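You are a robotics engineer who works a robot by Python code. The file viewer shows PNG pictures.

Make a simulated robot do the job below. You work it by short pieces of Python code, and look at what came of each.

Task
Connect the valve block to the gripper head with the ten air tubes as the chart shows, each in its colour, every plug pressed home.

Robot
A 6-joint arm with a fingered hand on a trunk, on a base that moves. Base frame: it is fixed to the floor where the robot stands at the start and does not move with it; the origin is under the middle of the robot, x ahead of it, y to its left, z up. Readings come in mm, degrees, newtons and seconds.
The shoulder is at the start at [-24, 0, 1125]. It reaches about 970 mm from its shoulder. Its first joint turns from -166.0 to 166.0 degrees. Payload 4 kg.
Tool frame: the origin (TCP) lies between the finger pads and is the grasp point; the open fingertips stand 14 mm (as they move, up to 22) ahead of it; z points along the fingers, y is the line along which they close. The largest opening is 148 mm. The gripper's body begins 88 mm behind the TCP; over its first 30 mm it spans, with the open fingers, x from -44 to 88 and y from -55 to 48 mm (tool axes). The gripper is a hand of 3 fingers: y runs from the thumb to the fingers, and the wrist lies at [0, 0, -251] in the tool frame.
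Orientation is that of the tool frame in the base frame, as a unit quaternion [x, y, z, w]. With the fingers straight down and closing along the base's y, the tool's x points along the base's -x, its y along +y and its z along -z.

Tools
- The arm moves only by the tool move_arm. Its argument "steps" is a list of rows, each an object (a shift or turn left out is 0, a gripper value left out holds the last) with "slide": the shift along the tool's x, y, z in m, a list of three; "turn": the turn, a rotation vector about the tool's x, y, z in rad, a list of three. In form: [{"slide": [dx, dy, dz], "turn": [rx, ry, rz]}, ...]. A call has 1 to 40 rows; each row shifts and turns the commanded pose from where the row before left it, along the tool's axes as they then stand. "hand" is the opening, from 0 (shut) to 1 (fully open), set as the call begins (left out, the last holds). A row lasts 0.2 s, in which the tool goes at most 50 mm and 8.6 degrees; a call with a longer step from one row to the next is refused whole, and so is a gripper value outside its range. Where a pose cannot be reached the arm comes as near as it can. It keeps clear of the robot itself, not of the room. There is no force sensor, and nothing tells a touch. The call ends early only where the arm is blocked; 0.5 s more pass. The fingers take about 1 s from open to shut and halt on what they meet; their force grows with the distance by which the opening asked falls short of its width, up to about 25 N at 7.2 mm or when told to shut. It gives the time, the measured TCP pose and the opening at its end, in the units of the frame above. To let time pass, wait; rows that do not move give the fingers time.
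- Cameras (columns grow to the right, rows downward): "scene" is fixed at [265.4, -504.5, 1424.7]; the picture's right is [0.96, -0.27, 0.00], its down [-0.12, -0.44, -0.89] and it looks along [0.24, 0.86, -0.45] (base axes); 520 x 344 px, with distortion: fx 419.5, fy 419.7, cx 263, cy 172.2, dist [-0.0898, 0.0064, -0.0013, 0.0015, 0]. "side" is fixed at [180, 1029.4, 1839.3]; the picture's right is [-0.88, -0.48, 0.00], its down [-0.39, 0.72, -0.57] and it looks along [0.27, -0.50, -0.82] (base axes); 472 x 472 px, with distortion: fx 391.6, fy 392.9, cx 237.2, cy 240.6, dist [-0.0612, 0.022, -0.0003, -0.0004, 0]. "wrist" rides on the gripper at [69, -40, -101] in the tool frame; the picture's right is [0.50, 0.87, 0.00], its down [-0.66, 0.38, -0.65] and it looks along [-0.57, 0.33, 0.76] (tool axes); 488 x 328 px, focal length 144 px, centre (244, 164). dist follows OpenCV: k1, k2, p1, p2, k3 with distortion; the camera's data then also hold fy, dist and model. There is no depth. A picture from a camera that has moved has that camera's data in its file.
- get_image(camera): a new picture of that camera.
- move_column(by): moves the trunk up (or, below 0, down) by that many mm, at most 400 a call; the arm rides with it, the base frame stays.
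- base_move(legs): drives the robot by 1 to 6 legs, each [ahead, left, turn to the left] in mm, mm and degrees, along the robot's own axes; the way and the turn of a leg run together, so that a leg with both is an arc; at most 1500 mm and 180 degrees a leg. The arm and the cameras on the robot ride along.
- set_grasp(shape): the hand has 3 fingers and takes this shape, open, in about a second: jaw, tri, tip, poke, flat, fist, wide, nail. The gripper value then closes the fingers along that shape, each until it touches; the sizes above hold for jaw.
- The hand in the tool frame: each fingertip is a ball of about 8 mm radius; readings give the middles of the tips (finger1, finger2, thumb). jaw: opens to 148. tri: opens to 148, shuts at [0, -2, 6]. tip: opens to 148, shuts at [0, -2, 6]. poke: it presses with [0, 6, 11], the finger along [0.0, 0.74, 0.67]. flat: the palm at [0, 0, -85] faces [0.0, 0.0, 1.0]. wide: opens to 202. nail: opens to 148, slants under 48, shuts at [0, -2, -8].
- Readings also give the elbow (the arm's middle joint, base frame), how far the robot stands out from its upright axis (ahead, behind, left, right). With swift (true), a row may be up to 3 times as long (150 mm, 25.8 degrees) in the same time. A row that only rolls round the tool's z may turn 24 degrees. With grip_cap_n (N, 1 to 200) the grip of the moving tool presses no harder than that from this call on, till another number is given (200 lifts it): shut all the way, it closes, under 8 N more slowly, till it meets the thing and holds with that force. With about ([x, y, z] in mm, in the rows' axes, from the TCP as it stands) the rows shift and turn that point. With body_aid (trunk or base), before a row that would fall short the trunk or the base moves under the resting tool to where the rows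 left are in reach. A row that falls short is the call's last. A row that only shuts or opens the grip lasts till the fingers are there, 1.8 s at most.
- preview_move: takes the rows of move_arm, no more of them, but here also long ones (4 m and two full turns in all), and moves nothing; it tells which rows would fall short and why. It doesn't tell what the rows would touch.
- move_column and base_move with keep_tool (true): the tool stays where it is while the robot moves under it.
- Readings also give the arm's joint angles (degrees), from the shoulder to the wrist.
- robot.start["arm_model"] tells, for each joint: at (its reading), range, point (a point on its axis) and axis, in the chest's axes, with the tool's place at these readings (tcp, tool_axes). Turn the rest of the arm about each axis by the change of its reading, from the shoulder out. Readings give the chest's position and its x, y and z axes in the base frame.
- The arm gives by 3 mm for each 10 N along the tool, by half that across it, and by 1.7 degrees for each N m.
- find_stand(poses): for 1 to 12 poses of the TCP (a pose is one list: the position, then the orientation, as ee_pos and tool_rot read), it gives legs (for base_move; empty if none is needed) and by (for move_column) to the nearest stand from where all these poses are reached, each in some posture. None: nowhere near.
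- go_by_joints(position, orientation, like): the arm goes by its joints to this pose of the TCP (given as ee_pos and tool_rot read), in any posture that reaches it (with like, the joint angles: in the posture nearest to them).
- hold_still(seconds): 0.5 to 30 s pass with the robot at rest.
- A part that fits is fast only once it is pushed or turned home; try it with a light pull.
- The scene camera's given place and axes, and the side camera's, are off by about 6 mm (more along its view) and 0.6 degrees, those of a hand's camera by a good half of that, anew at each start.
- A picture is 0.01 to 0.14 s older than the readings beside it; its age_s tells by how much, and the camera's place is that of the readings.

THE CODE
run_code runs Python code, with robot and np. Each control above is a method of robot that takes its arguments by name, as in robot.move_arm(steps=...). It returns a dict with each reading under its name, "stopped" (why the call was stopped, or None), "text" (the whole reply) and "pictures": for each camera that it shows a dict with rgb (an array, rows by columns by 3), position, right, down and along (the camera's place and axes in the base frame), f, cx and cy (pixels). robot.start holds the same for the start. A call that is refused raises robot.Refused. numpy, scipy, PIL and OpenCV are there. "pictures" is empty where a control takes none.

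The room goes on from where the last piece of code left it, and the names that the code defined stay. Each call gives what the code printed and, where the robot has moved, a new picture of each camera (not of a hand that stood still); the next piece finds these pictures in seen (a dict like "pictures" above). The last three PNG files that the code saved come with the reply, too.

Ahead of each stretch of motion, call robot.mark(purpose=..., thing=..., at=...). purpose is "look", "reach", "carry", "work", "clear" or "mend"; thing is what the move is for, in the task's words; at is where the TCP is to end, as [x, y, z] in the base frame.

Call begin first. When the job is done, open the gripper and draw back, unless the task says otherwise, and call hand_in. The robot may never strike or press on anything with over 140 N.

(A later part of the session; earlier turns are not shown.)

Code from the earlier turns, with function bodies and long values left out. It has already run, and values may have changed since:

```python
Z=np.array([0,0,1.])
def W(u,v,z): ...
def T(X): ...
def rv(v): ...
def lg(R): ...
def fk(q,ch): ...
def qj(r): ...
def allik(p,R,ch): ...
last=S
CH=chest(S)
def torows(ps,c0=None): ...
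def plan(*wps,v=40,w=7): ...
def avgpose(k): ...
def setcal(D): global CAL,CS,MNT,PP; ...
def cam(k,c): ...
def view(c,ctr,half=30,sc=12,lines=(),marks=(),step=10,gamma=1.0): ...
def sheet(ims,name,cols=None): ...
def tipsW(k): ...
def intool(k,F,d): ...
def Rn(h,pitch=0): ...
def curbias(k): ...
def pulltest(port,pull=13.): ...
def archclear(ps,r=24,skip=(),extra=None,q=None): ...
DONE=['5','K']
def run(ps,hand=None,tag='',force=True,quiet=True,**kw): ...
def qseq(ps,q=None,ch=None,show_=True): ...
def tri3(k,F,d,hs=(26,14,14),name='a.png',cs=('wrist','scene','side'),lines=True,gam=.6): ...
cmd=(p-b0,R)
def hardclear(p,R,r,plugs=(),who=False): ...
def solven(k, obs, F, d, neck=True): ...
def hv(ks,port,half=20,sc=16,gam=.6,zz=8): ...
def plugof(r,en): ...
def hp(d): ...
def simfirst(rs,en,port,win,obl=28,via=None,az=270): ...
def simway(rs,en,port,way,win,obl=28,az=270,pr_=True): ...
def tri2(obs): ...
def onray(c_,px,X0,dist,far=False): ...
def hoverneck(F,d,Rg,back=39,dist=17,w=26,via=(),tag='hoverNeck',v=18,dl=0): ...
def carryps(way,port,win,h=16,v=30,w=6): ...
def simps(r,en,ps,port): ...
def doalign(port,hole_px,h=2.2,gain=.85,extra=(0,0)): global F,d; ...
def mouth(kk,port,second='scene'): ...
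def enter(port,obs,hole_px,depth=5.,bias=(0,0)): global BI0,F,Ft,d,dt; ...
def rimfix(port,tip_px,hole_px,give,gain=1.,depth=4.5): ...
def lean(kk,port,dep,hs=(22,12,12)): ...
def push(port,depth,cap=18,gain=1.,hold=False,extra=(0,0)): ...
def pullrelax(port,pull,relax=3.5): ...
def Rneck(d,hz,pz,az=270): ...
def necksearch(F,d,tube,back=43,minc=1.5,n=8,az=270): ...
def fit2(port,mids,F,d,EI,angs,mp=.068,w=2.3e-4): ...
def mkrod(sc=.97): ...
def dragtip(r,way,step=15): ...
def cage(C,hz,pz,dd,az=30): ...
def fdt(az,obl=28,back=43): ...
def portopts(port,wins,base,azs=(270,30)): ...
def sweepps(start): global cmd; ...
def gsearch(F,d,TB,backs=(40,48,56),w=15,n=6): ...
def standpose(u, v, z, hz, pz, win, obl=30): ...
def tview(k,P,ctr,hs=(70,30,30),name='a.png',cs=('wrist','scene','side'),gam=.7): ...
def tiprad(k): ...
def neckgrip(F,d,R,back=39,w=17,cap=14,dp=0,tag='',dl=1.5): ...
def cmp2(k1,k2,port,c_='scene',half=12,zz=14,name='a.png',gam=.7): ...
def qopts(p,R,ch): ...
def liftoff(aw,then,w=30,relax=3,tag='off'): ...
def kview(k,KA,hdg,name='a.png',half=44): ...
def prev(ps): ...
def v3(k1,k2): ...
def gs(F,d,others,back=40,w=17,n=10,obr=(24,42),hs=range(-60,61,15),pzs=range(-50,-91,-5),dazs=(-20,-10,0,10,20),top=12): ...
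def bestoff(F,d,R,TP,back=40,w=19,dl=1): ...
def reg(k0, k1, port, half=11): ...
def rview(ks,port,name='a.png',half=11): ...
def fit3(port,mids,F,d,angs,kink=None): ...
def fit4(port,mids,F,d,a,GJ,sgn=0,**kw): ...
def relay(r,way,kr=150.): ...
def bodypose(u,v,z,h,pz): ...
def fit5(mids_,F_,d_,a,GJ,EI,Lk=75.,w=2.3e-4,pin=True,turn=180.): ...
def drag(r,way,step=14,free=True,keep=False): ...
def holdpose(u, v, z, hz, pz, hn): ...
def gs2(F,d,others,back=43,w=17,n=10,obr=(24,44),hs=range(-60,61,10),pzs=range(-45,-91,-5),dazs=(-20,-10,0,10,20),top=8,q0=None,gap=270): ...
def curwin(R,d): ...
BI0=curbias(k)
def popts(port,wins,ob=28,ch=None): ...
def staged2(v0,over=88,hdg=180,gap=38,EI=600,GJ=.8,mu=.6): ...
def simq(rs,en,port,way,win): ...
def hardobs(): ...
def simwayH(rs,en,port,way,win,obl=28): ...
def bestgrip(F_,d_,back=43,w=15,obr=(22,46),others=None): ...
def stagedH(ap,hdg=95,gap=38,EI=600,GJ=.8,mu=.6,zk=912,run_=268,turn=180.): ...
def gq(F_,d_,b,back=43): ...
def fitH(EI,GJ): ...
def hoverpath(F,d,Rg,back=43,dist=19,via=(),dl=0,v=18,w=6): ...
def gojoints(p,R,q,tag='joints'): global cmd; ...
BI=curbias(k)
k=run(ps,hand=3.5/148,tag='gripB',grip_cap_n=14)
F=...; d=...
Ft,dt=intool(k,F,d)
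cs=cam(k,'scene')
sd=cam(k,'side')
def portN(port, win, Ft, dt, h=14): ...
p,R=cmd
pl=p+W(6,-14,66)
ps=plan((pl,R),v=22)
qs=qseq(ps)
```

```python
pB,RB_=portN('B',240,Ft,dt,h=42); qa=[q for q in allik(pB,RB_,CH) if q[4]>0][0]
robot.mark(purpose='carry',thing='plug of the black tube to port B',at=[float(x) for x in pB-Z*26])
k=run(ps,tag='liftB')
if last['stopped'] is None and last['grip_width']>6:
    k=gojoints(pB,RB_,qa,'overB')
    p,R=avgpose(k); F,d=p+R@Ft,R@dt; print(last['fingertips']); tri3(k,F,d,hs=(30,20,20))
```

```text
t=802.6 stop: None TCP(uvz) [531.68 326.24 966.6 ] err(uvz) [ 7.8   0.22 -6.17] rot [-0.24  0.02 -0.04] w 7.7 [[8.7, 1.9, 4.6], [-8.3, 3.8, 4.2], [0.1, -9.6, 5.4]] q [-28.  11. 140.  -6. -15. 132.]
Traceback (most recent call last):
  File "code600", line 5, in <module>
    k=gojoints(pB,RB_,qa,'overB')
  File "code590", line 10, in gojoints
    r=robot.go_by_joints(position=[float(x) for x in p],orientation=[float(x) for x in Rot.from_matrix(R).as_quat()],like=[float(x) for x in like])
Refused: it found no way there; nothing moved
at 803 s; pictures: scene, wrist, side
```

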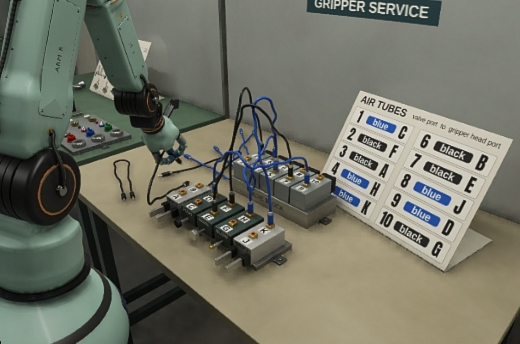

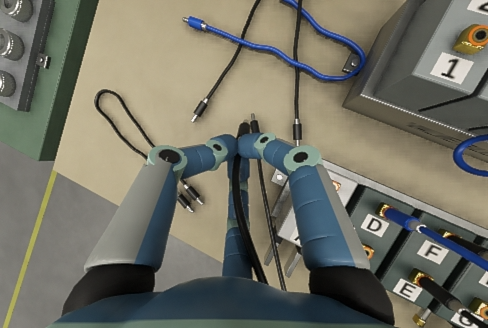

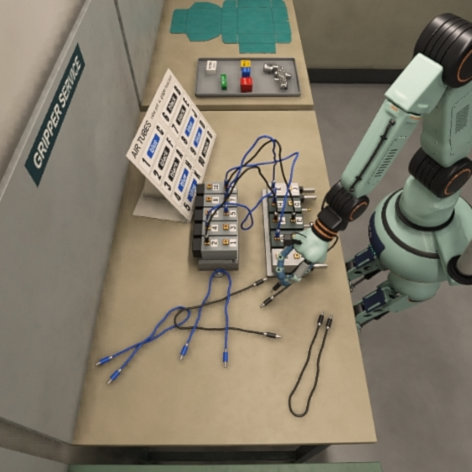

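```python
print(T(pB),qa.round(),last['joint angles'],last['trunk travel left (down, up)'])
q0=qj(last); b=fk(q0,CH)[0]-cmd[0]; Rb=cmd[1]@fk(q0,CH)[1].T; print(np.degrees(lg(Rb)).round(2))
path=[fk(q0+(qa-q0)*t,CH)[:2] for t in np.linspace(0,1,13)[1:]]
ps=[(p_-b,Rb@R_) for p_,R_ in path]; print([T(p_+BI+R_@(Ft+14*dt)).round().astype(int).tolist() for p_,R_ in ps])
qseq(ps); print(robot.preview_move(steps=torows(ps))['text'])
```

```text
[ 537.23  222.32 1016.83] [-15.  11. 114.   4.  49. 125.] [-27.8, 10.7, 0.0, 140.2, -5.8, -15.2, 131.6] [-275.0, 42.0]
[0.27 0.11 0.14]
[[570, 332, 917], [572, 319, 913], [574, 307, 912], [574, 295, 911], [573, 284, 912], [570, 273, 914], [567, 264, 918], [563, 254, 922], [558, 246, 929], [551, 238, 936], [545, 231, 945], [537, 225, 955]]
j3 [139, 137, 135, 133, 130, 128, 126, 124, 122, 119, 117, 115]
j4 [-4, -4, -4, -2, -1, 0, 1, 1, 2, 3, 4, 5]
j5 [-10, -5, 1, 6, 11, 17, 22, 27, 33, 38, 43, 49]
j6 [131, 131, 131, 129, 129, 128, 128, 127, 126, 126, 125, 125]
every row is in reach
fingertips at the last pose, as now bent (base frame): [[367.0, 457.0, 1012.0], [350.0, 454.0, 1013.0], [358.0, 469.0, 1012.0]]
at 806 s; pictures: scene, wrist, side
```

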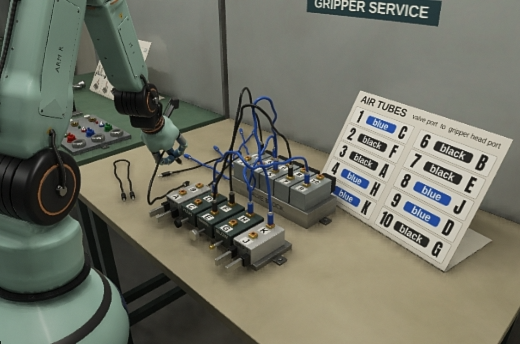

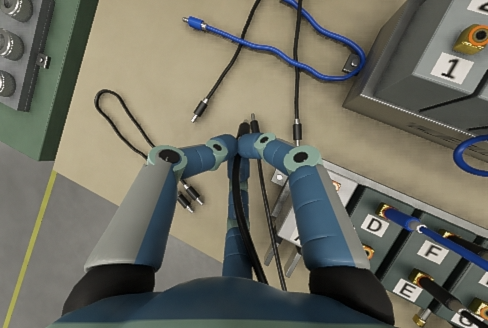

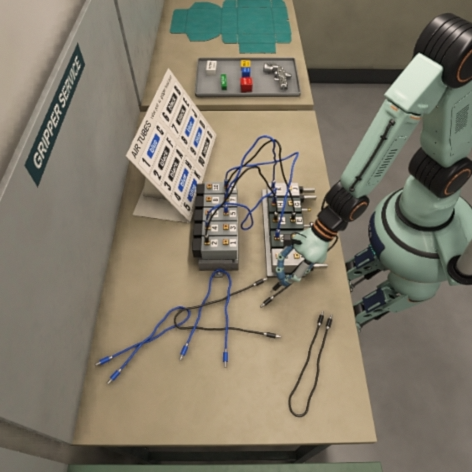

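```python
BI=curbias(k); print(T(BI))
pB,RB_=portN('B',240,Ft,dt,h=16)
dz=[0,0,0,1,3,6,8,8,4,-3,-13,-25]
ps2=[(p_+Z*z_,R_) for (p_,R_),z_ in zip(ps,dz)]; ps2[-1]=(pB-BI,RB_)
print([T(p_+BI+R_@(Ft+14*dt)).round().astype(int).tolist() for p_,R_ in ps2]); print(archclear(ps2,12)); prev(ps2)
k=run(ps2,tag='overB')
p,R=avgpose(k); F,d=p+R@Ft,R@dt; print(last['fingertips']); tri3(k,F,d,hs=(30,20,20))
```

```text
[ 7.72  0.05 -5.23]
[[570, 332, 916], [573, 319, 913], [574, 307, 911], [574, 295, 912], [573, 284, 914], [571, 273, 919], [568, 264, 925], [563, 254, 930], [558, 246, 932], [552, 238, 932], [545, 231, 931], [538, 224, 930]]
[109, 100, 93, 86, 80, 76, 72, 68, 63, 56, 49, 41]
preview: every row is in reach | fingertips at the last pose, as now bent (base frame): [[367.0, 457.0, 987.0], [350.0, 453.0, 988.0], [358.0, 468.0, 987.0]]
t=813.1 stop: None TCP(uvz) [537.24 222.55 990.8 ] err(uvz) [ 7.74  0.29 -5.26] rot [-0.01  0.06  0.08] w 7.7 [[7.5, 2.0, 2.9], [-8.5, 3.4, 5.5], [0.1, -9.6, 5.4]] q [-15.  13. 115.   5.  45. 124.]
[[7.5, 2.0, 2.9], [-8.5, 3.4, 5.5], [0.1, -9.6, 5.4]]
wrist {'tip': (244.3, 121.8), 'front': (243.2, 127.7), 'rear': (240.8, 140.2), 'end': (240.0, 144.4)}
scene {'tip': (198.3, 178.4), 'front': (197.9, 173.5), 'rear': (197.2, 164.8), 'end': (197.0, 162.3)}
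side {'tip': (278.9, 251.6), 'front': (279.3, 248.8), 'rear': (280.1, 243.9), 'end': (280.4, 242.4)}
at 813 s; pictures: scene, wrist, side, a.png
```

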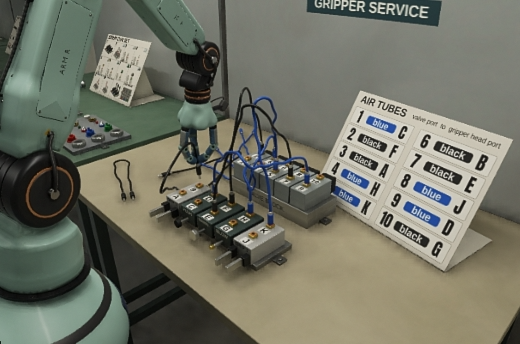

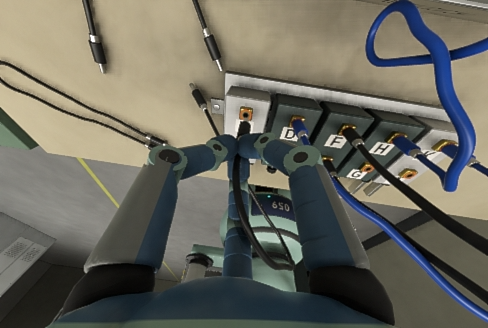

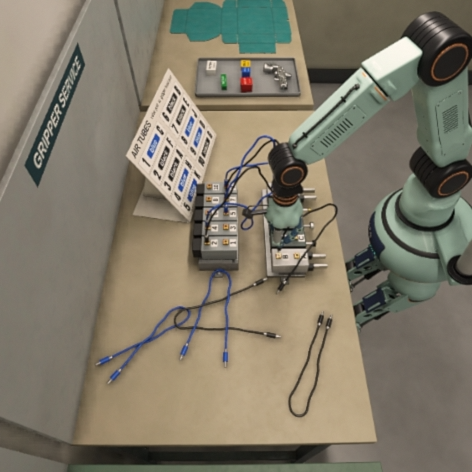

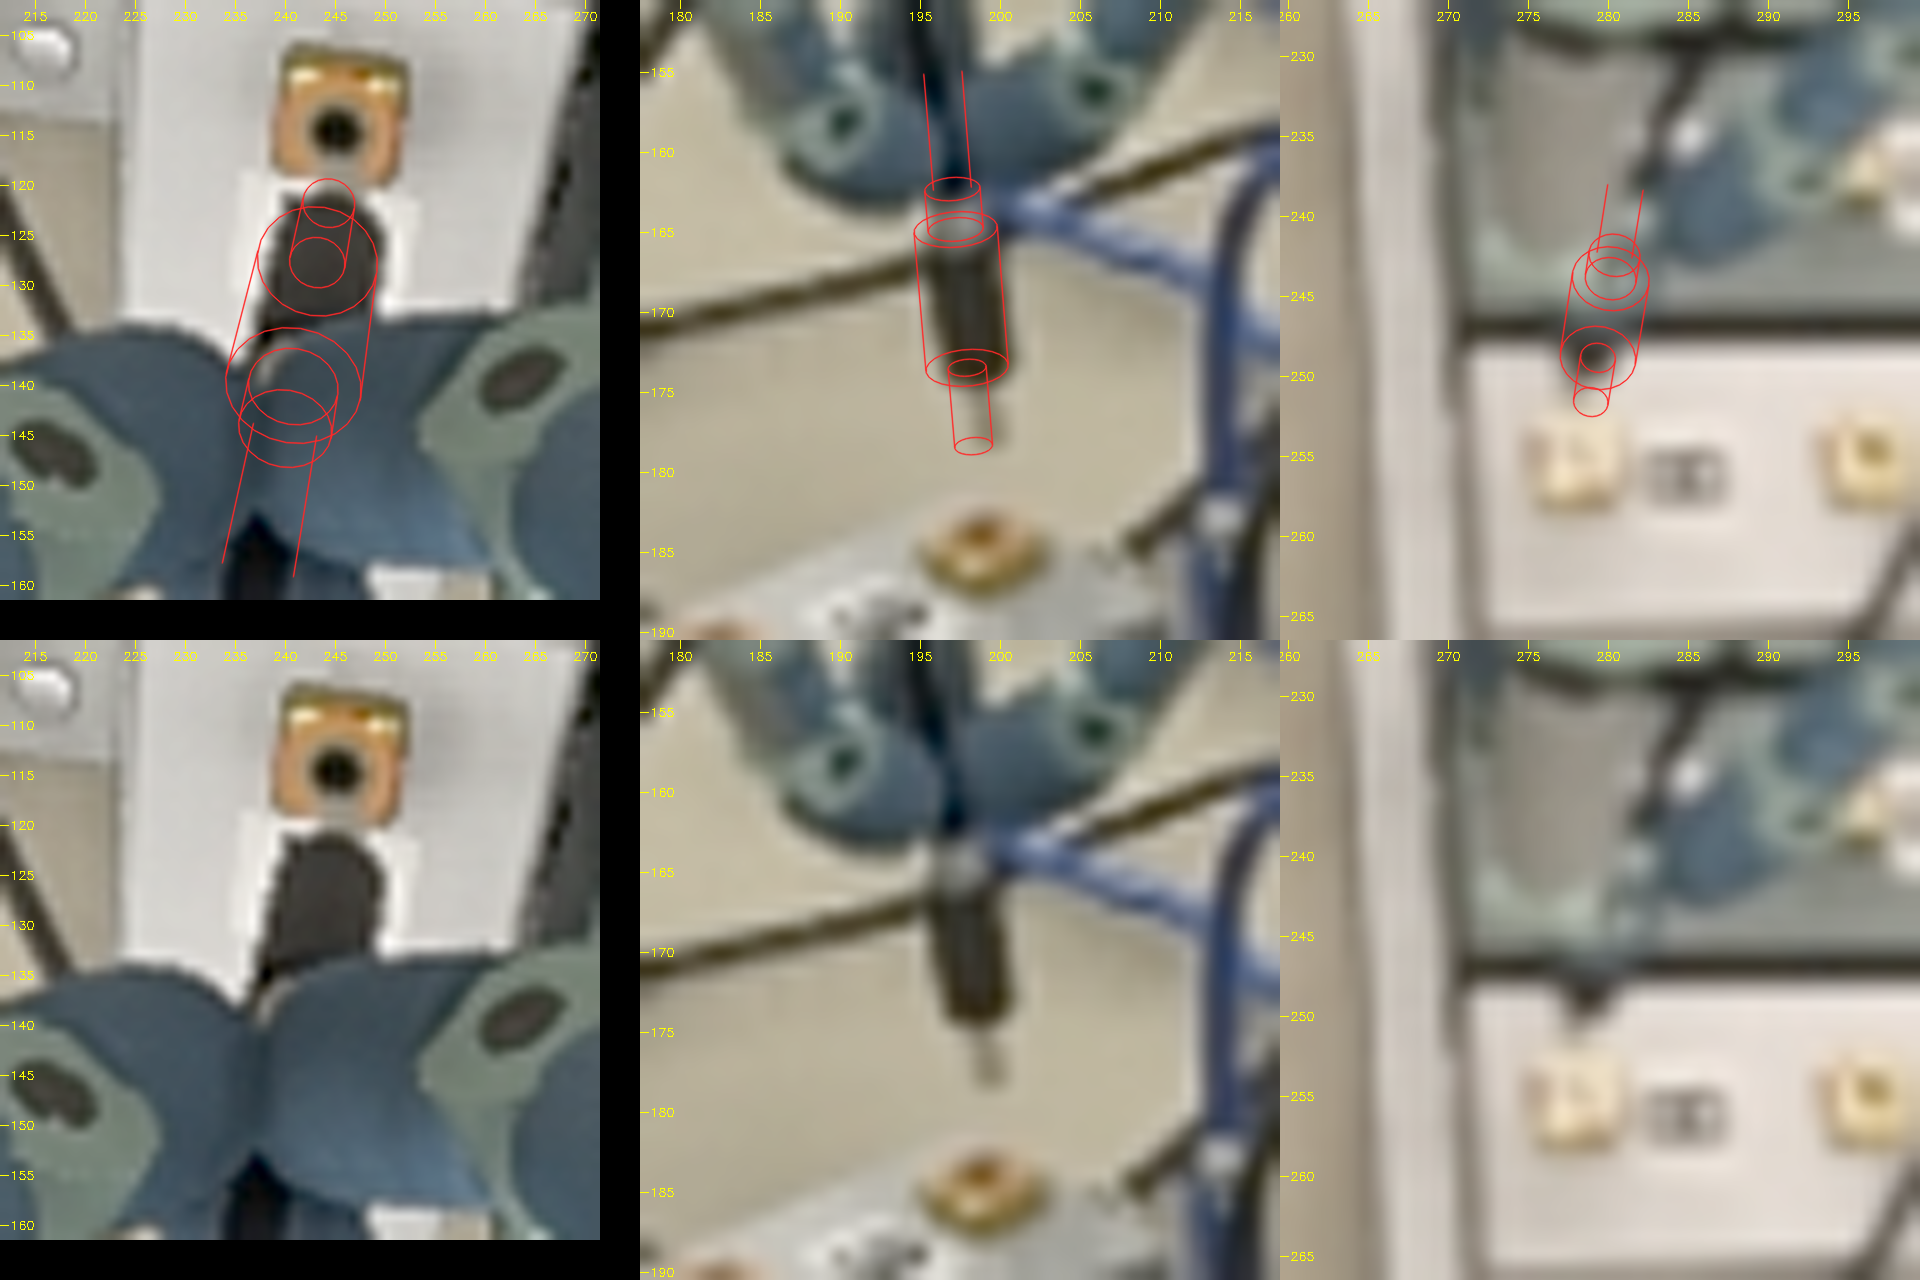

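```python
F,d=solven(k,[('wrist','tip',(245.3,120.2),1.),('wrist','front',(244.0,126.5)),('scene','tip',(199.3,178.2)),('scene','front',(198.6,173.4)),('scene','rear',(197.4,164.8)),('side','front',(278.6,248.6),.5)],F,d); Ft,dt=intool(k,F,d); print(T(F+14*d)-T(PP['B']),T(d))
k=doalign('B',(245.2,114.6),h=2.5)
```

```text
res [ 0.2 -0.1  0.  -0.1 -0.1  0.  -0.  -0.1 -0.   0.   0.3  0.1 -0.1  0.  -0. ] back 42.9
in tool F [ 4.92  1.4  47.04] d [0.12 0.06 0.99] a' 82 az 29
[ 1.55 -1.6  16.57] [ 0.05 -0.02 -1.  ]
hole [ 0.5 -0.1  0. ]
t=814.0 stop: None TCP(uvz) [537.27 223.   978.1 ] err(uvz) [ 6.34  0.39 -4.22] rot [-0.05  0.1   0.17] w 7.7 [[7.5, 2.0, 2.9], [-8.5, 3.4, 5.5], [0.1, -9.6, 5.4]] q [-14.  16. 114.   7.  46. 122.]
tip [0.  0.5 3.2] [ 0.01 -0.   -1.  ]
wrist {'tip': (245.5, 120.1), 'front': (244.0, 126.5), 'rear': (241.0, 139.8), 'end': (240.0, 144.2)} hole [246.2 118.8]
scene {'tip': (198.7, 182.7), 'front': (198.2, 177.9), 'rear': (197.4, 169.4), 'end': (197.2, 166.9)} hole [198.9 183.9]
at 814 s; pictures: scene, wrist, side, a.png
```

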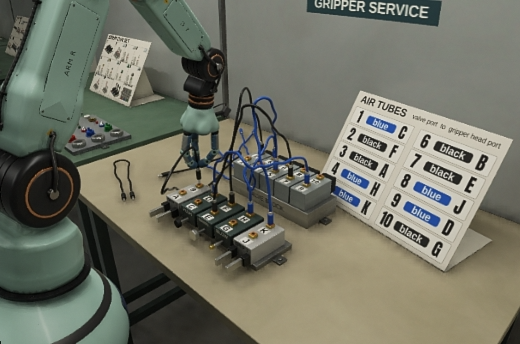

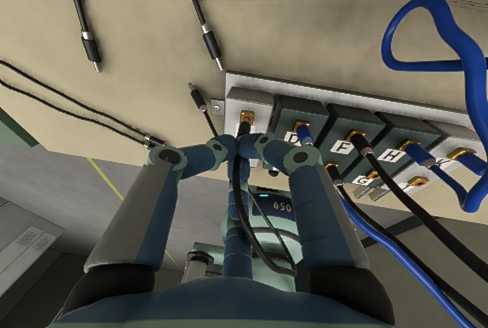

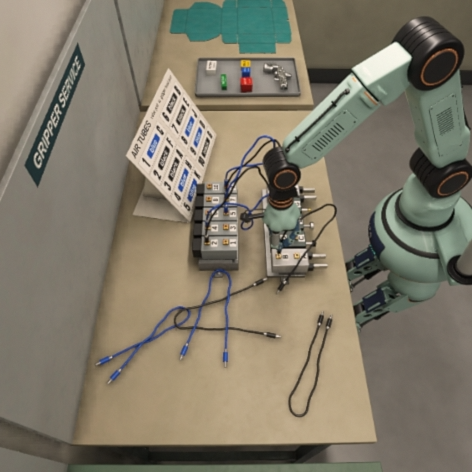

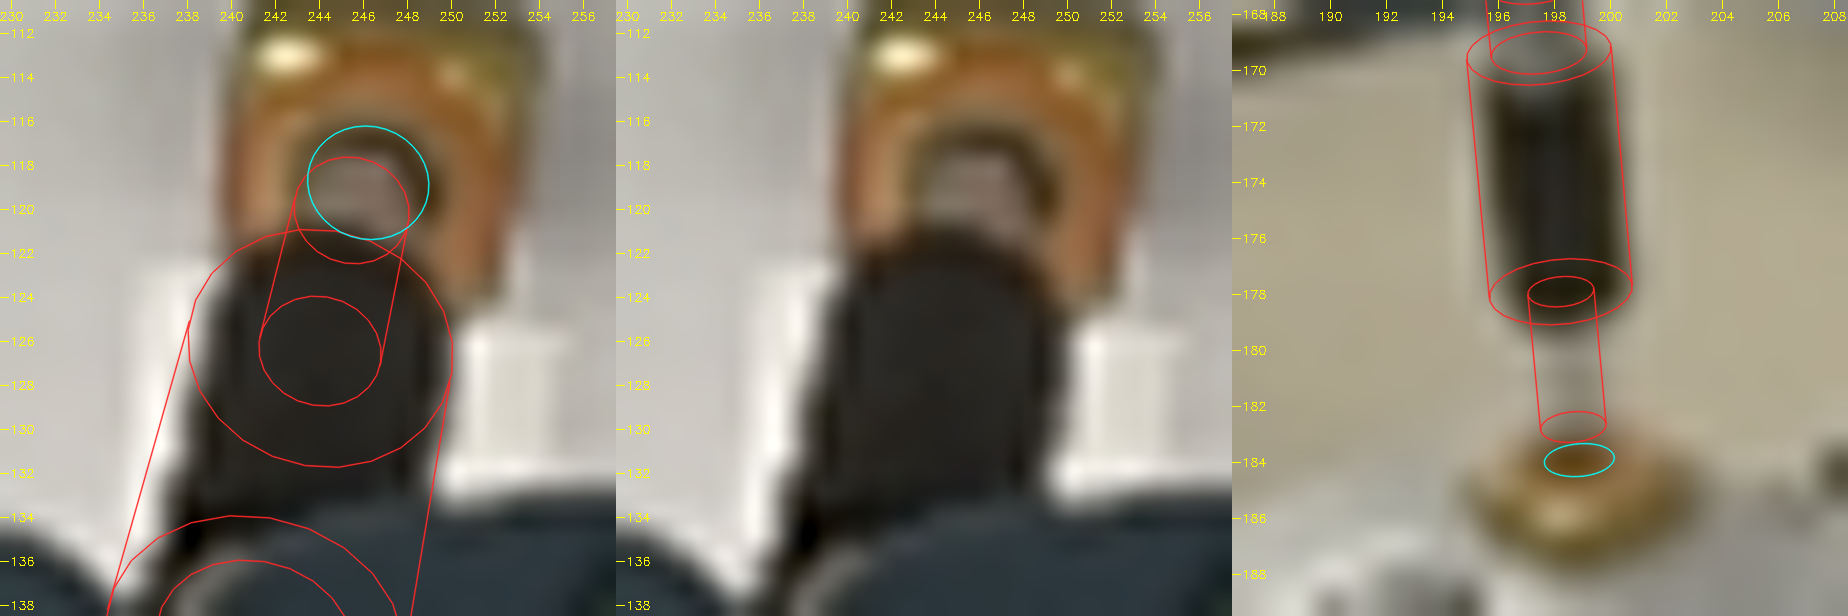

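```python
k=enter('B',[('wrist','tip',(245.6,120.0)),('wrist','front',(244.2,126.5)),('scene','tip',(198.7,182.7)),('scene','front',(198.3,177.9)),('scene','rear',(197.6,169.4))],(246.4,118.8))
```

```text
res [-0.   0.1  0.  -0.1  0.1  0.1  0.  -0.  -0.2 -0.1 -0.2  0.1 -0. ] back 42.8
in tool F [ 5.08  1.54 46.97] d [0.12 0.06 0.99] a' 82 az 28
hole [ 0.1 -0.2  0. ] shift [-0.1 -0.6  0. ] h 3.3 [ 0.01  0.   -1.  ]
t=815.4 stop: None TCP(uvz) [538.54 223.43 970.8 ] err(uvz) [ 7.66  1.4  -3.24] rot [-0.15  0.15  0.18] w 7.7 [[7.5, 2.0, 2.9], [-8.5, 3.4, 5.5], [0.1, -9.6, 5.4]] q [-14.  16. 114.   7.  45. 122.]
give [0.7 0.5 1.1]
at 816 s; pictures: scene, wrist, side, a.png
```

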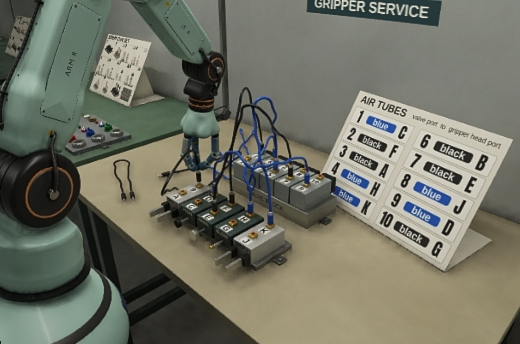

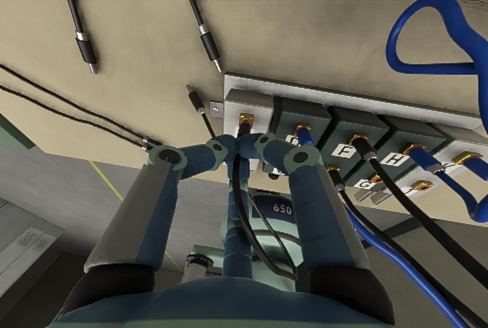

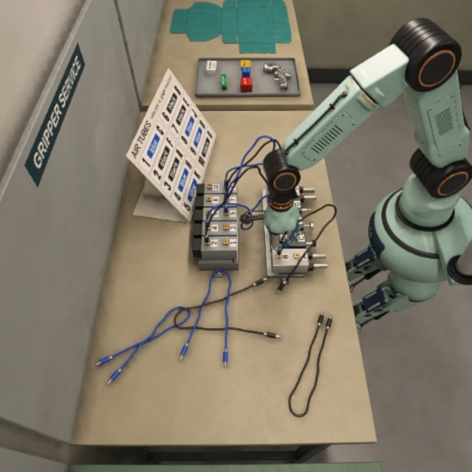

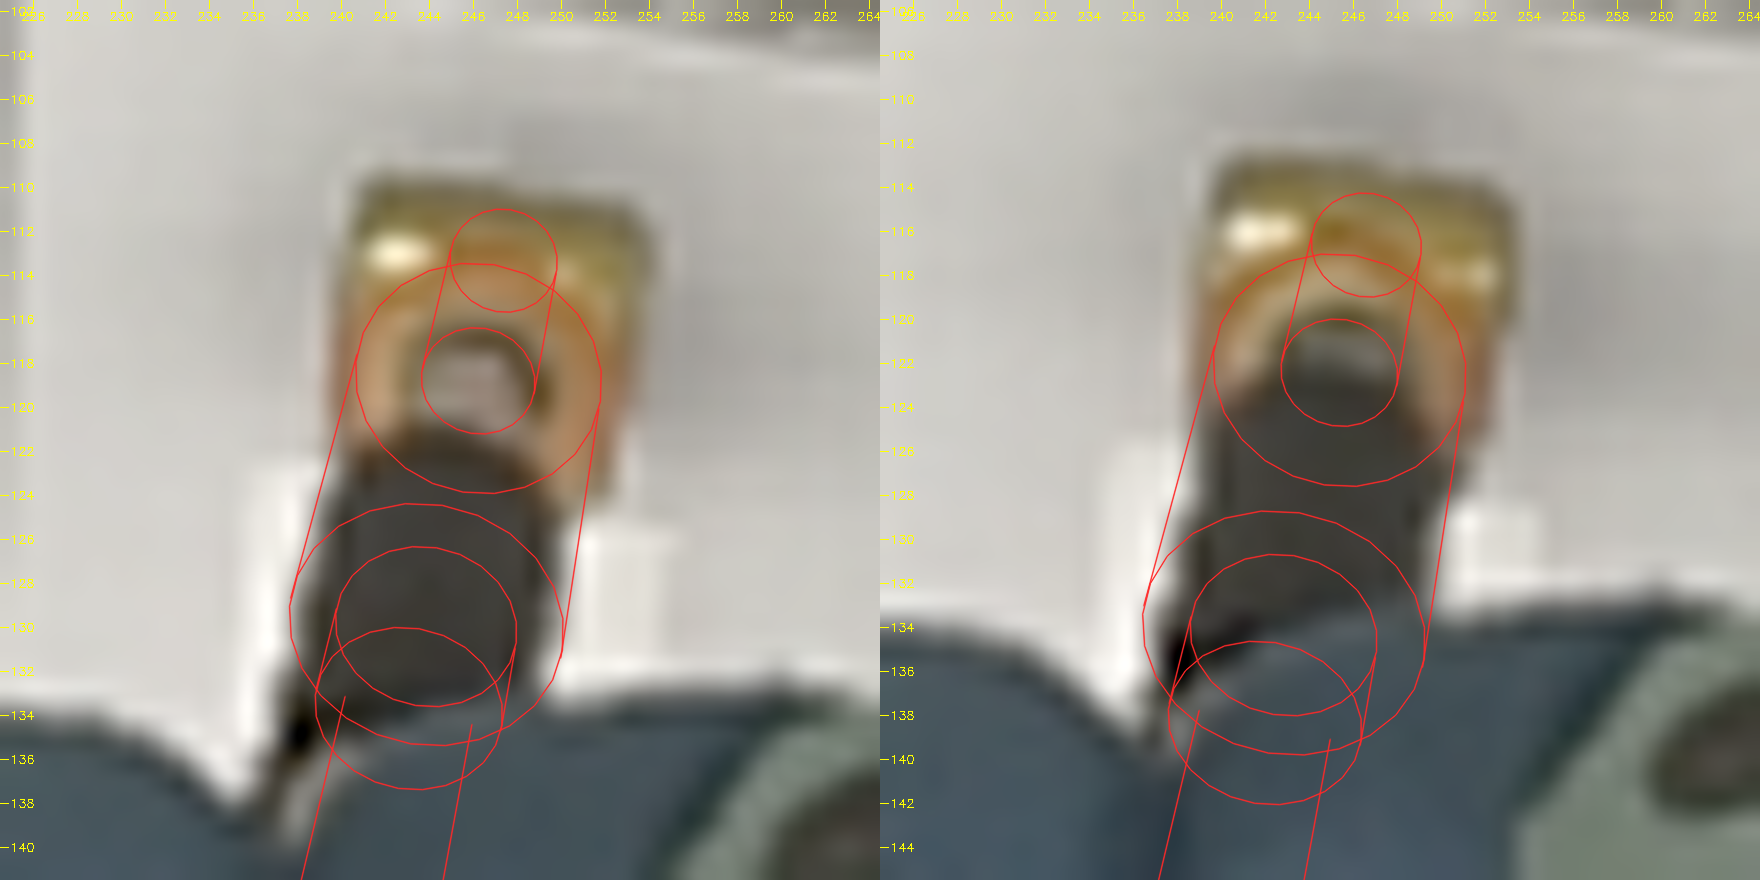

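```python
k=push('B',15,gain=.6)
```

```text
t=817.1 stop: None TCP(uvz) [539.19 222.15 958.7 ] err(uvz) [ 8.45  0.55 -0.34] rot [-0.06  0.1   0.06] w 7.6 [[7.5, 2.0, 2.9], [-9.6, 4.1, 3.6], [0.4, -9.1, 5.2]] q [-14.  18. 115.   7.  43. 121.]
give [1.5 0.2 3.3] [[7.5, 2.0, 2.9], [-9.6, 4.1, 3.6], [0.4, -9.1, 5.2]] tips [ 0.5 -0.3 40.8]
at 817 s; pictures: scene, wrist, side, a.png
```

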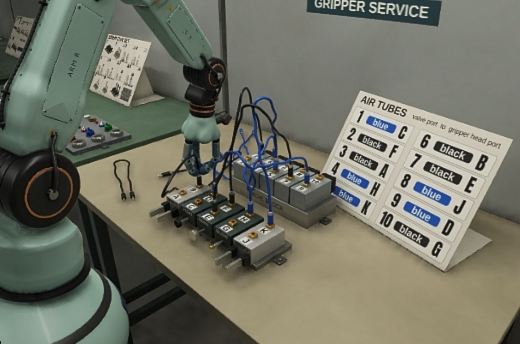

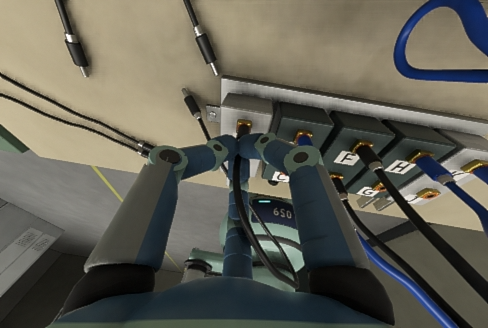

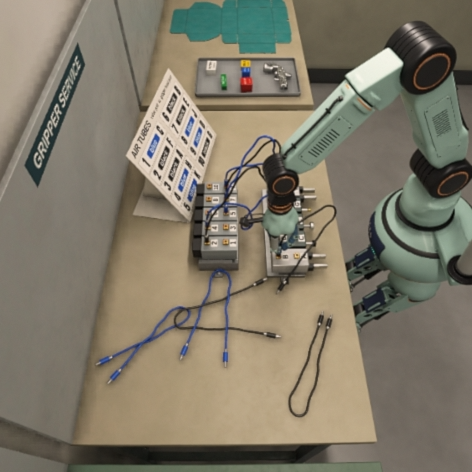

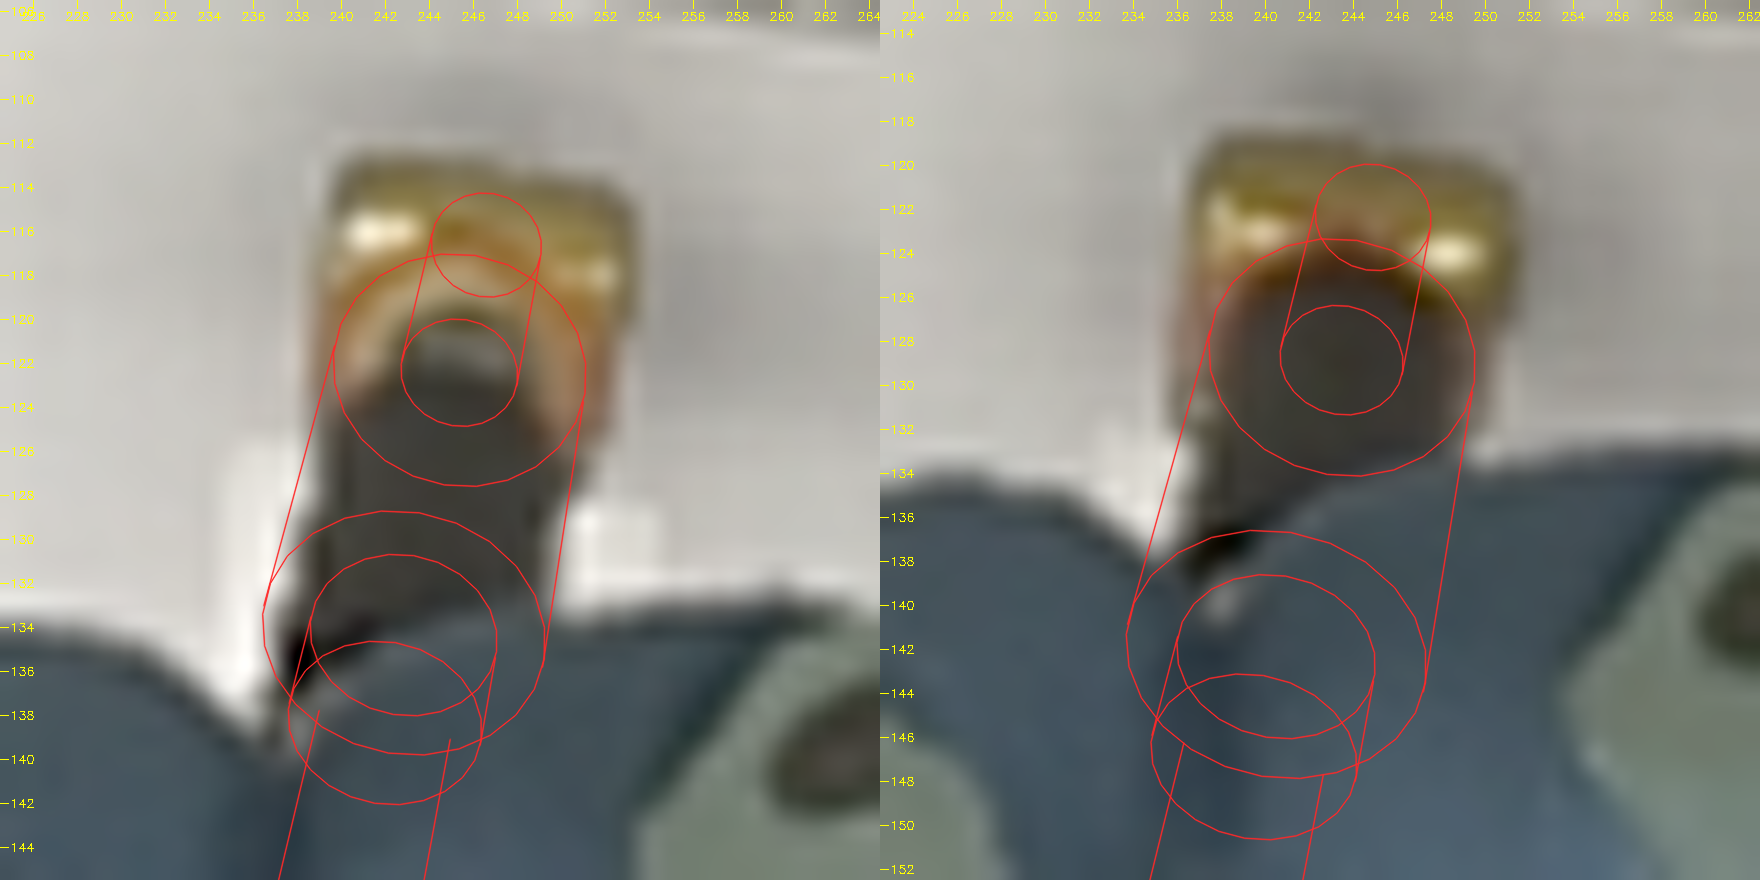

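```python
p,R=cmd; k0=k
k=run([(p-Z*t,R) for t in (0,0,2.5,5,7.5,9,9)],hand=0,tag='pushB2',grip_cap_n=18); print('give',T(curbias(k)-BI0).round(1),last['fingertips'],'tips',(T(tipsW(k).mean(0))-T(PP['B'])).round(1)); hv([k0,k],'B',sc=22)
```

```text
t=819.0 stop: None TCP(uvz) [540.17 222.86 954.6 ] err(uvz) [9.43 1.26 4.56] rot [-0.01 -0.31  0.03] w 8.6 [[7.5, 2.0, 2.9], [-9.6, 4.1, 3.6], [0.4, -9.1, 5.2]] q [-14.  18. 115.   8.  42. 121.]
give [2.9 0.8 9. ] [[7.5, 2.0, 2.9], [-9.6, 4.1, 3.6], [0.4, -9.1, 5.2]] tips [ 1.9  0.3 37.5]
at 819 s; pictures: scene, wrist, side, a.png
```

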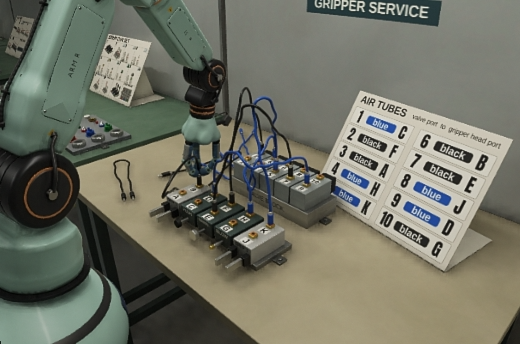

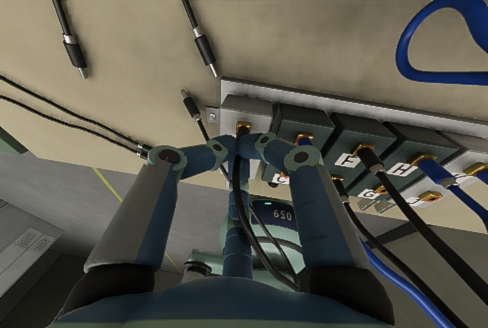

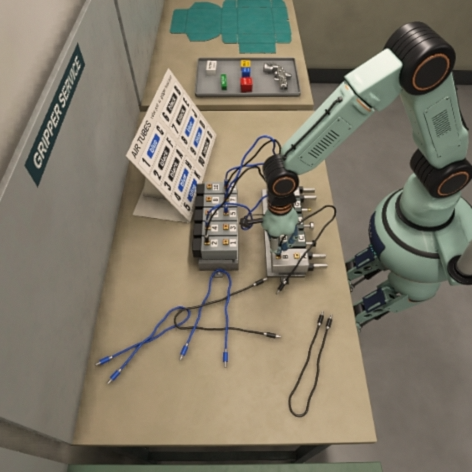

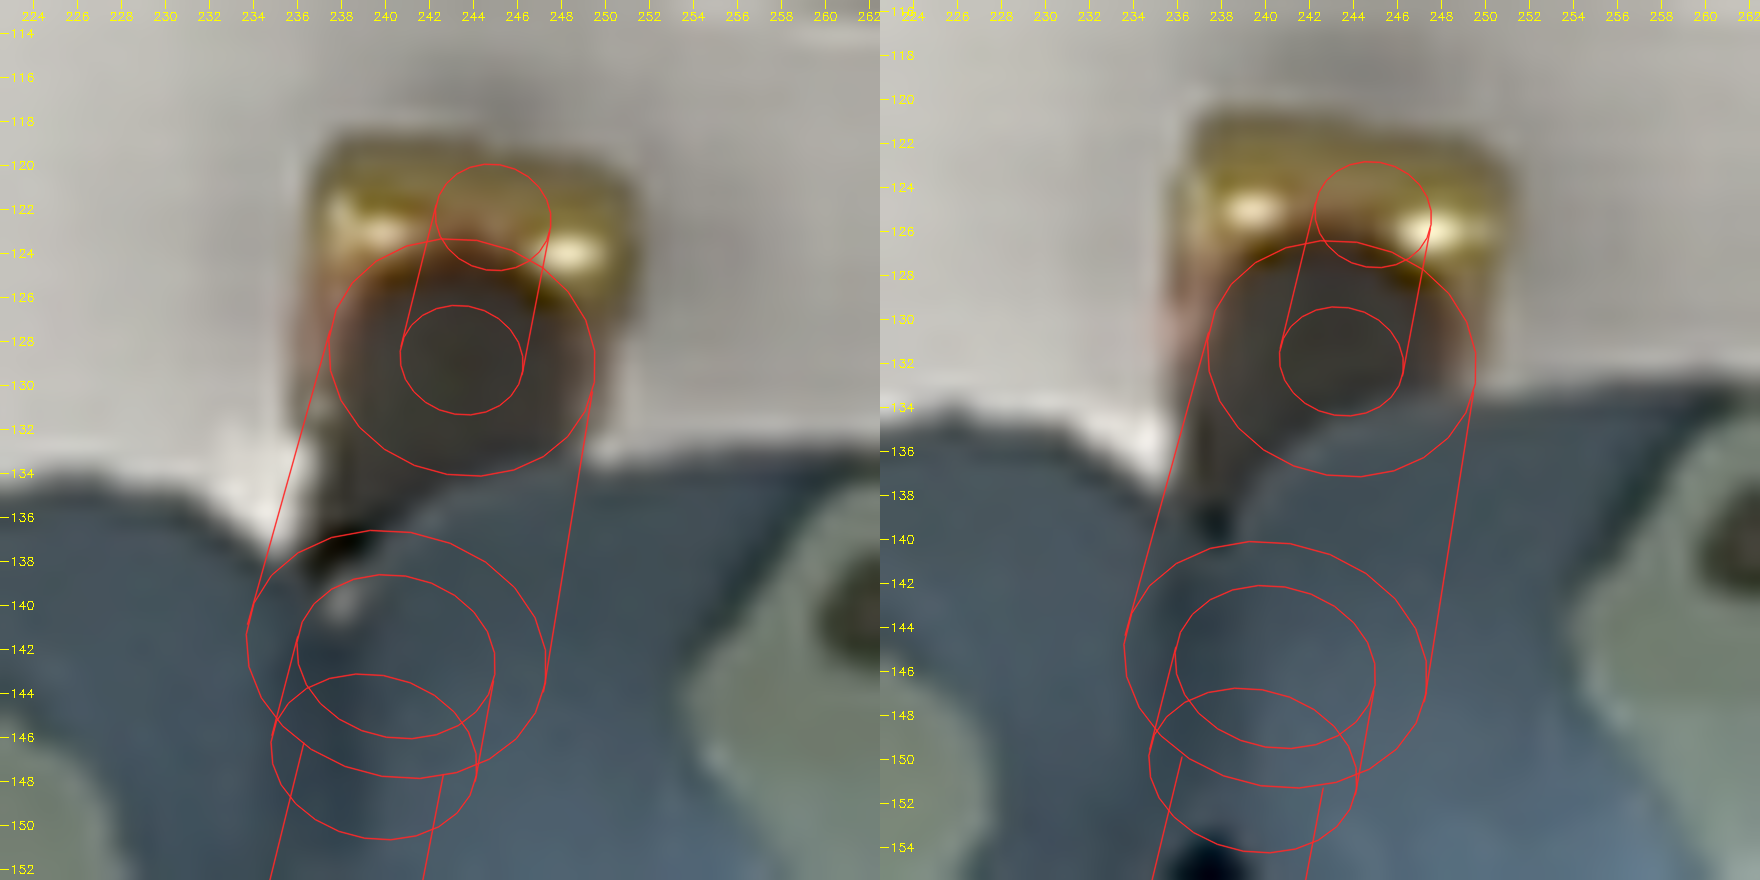

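```python
k0=k; k=pulltest('B',16); print(last['fingertips'],'tips',(T(tipsW(k).mean(0))-T(PP['B'])).round(1)); hv([k0,k],'B',sc=22)
```

```text
t=820.3 stop: None TCP(uvz) [538.47 222.9  961.3 ] err(uvz) [ 7.73  1.3  -4.74] rot [-0.06  0.1   0.06] w 7.5 [[7.8, 3.1, 2.7], [-8.7, 3.9, 5.0], [-0.2, -10.1, 5.7]] q [-14.  18. 115.   7.  44. 121.]
pull give [ 0.9  0.6 -0.4]
[[7.8, 3.1, 2.7], [-8.7, 3.9, 5.0], [-0.2, -10.1, 5.7]] tips [ 0.1  0.1 43.5]
at 820 s; pictures: scene, wrist, side, a.png
```

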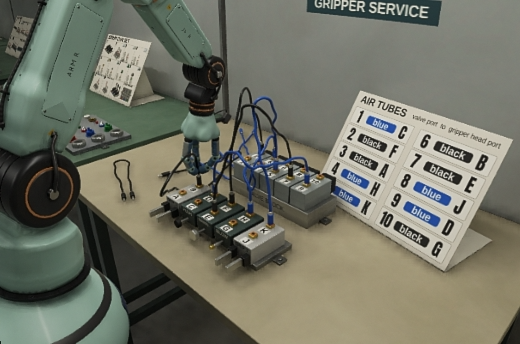

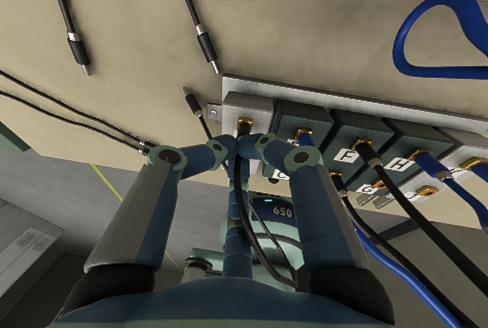

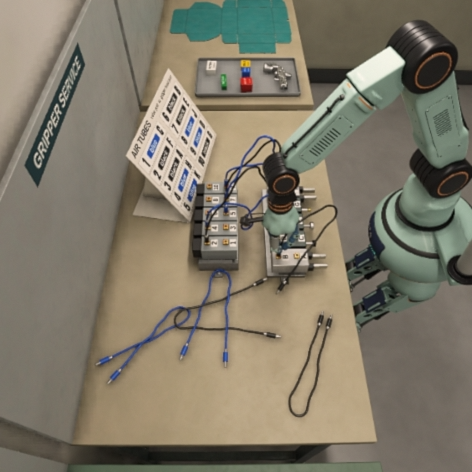

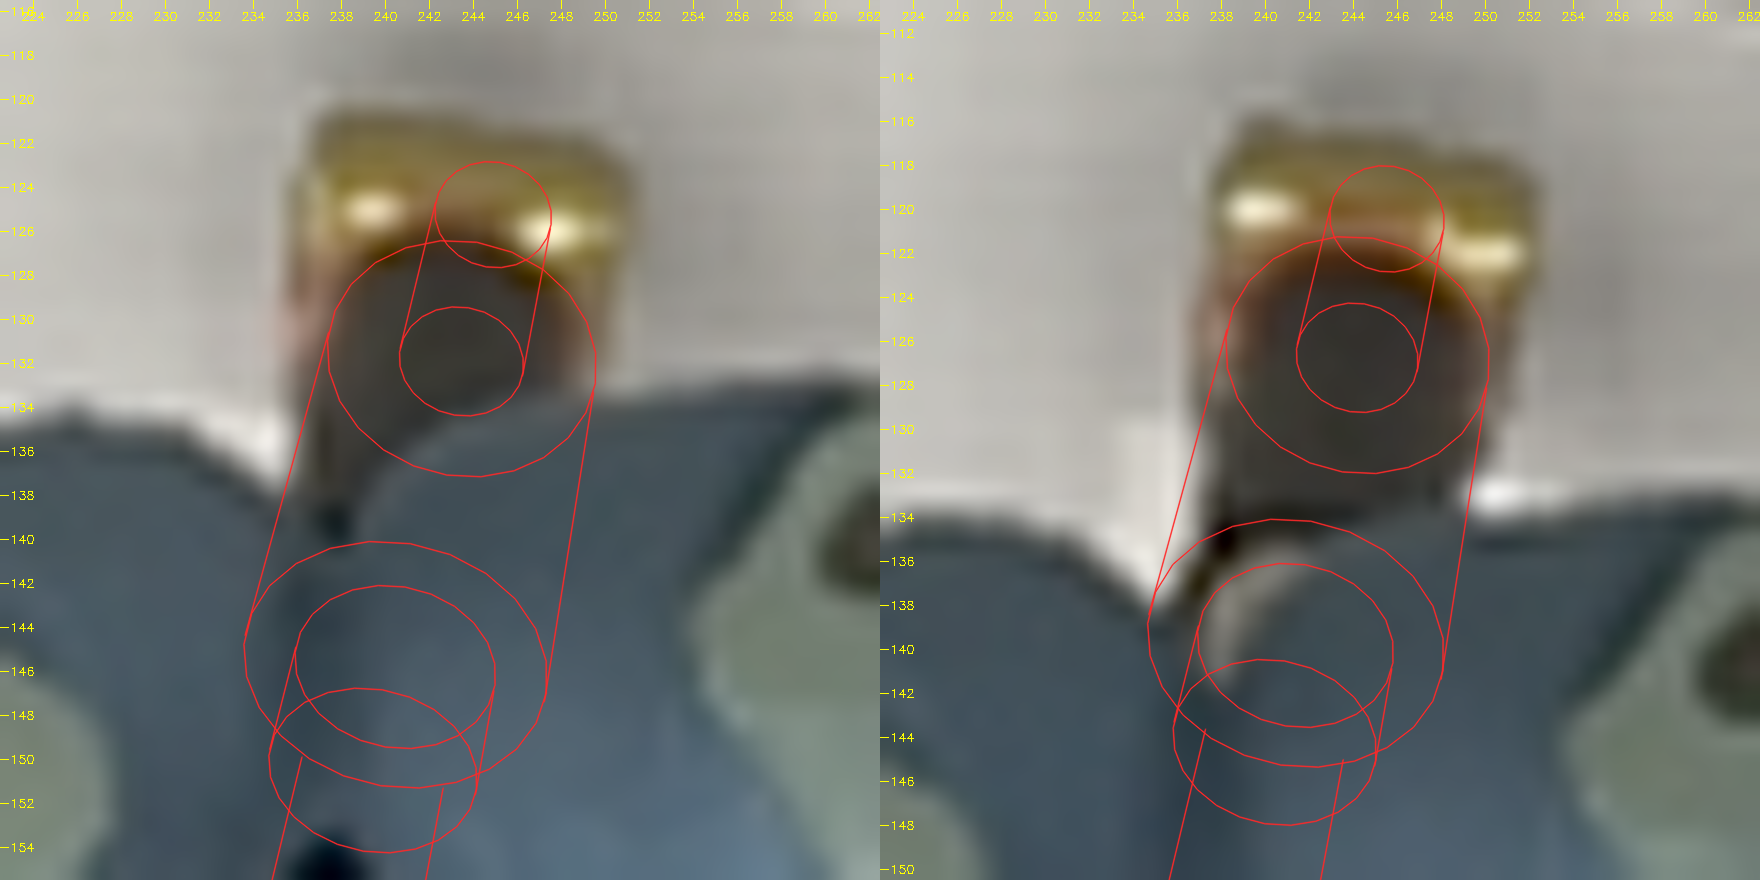

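```python
p,R=cmd; k0=k; k=run([(p+Z*2.2,R)]*2,tag='pullB2'); print('give',T(curbias(k)-BI0).round(1),last['fingertips'],'tips',(T(tipsW(k).mean(0))-T(PP['B'])).round(1)); hv([k0,k],'B',sc=22)
cs=cam(k,'scene'); sd=cam(k,'side'); cw=cam(k,'wrist')
sheet([view(cs,(180,172),30,10,gamma=.6,step=5),view(sd,(283,285),15,20,gamma=.6,step=5),view(cw,(198,108),30,10,gamma=.7,step=5)],'b.png',3)
```

```text
t=821.1 stop: None TCP(uvz) [538.21 223.04 962.4 ] err(uvz) [ 7.47  1.44 -5.84] rot [-0.05  0.1   0.17] w 7.4 [[7.8, 3.1, 2.7], [-8.7, 3.9, 5.0], [0.1, -8.8, 5.3]] q [-14.  17. 115.   7.  44. 121.]
give [ 1.   0.7 -1.4] [[7.8, 3.1, 2.7], [-8.7, 3.9, 5.0], [0.1, -8.8, 5.3]] tips [ 0.2 -0.2 44.8]
at 821 s; pictures: scene, wrist, side, a.png, b.png
```

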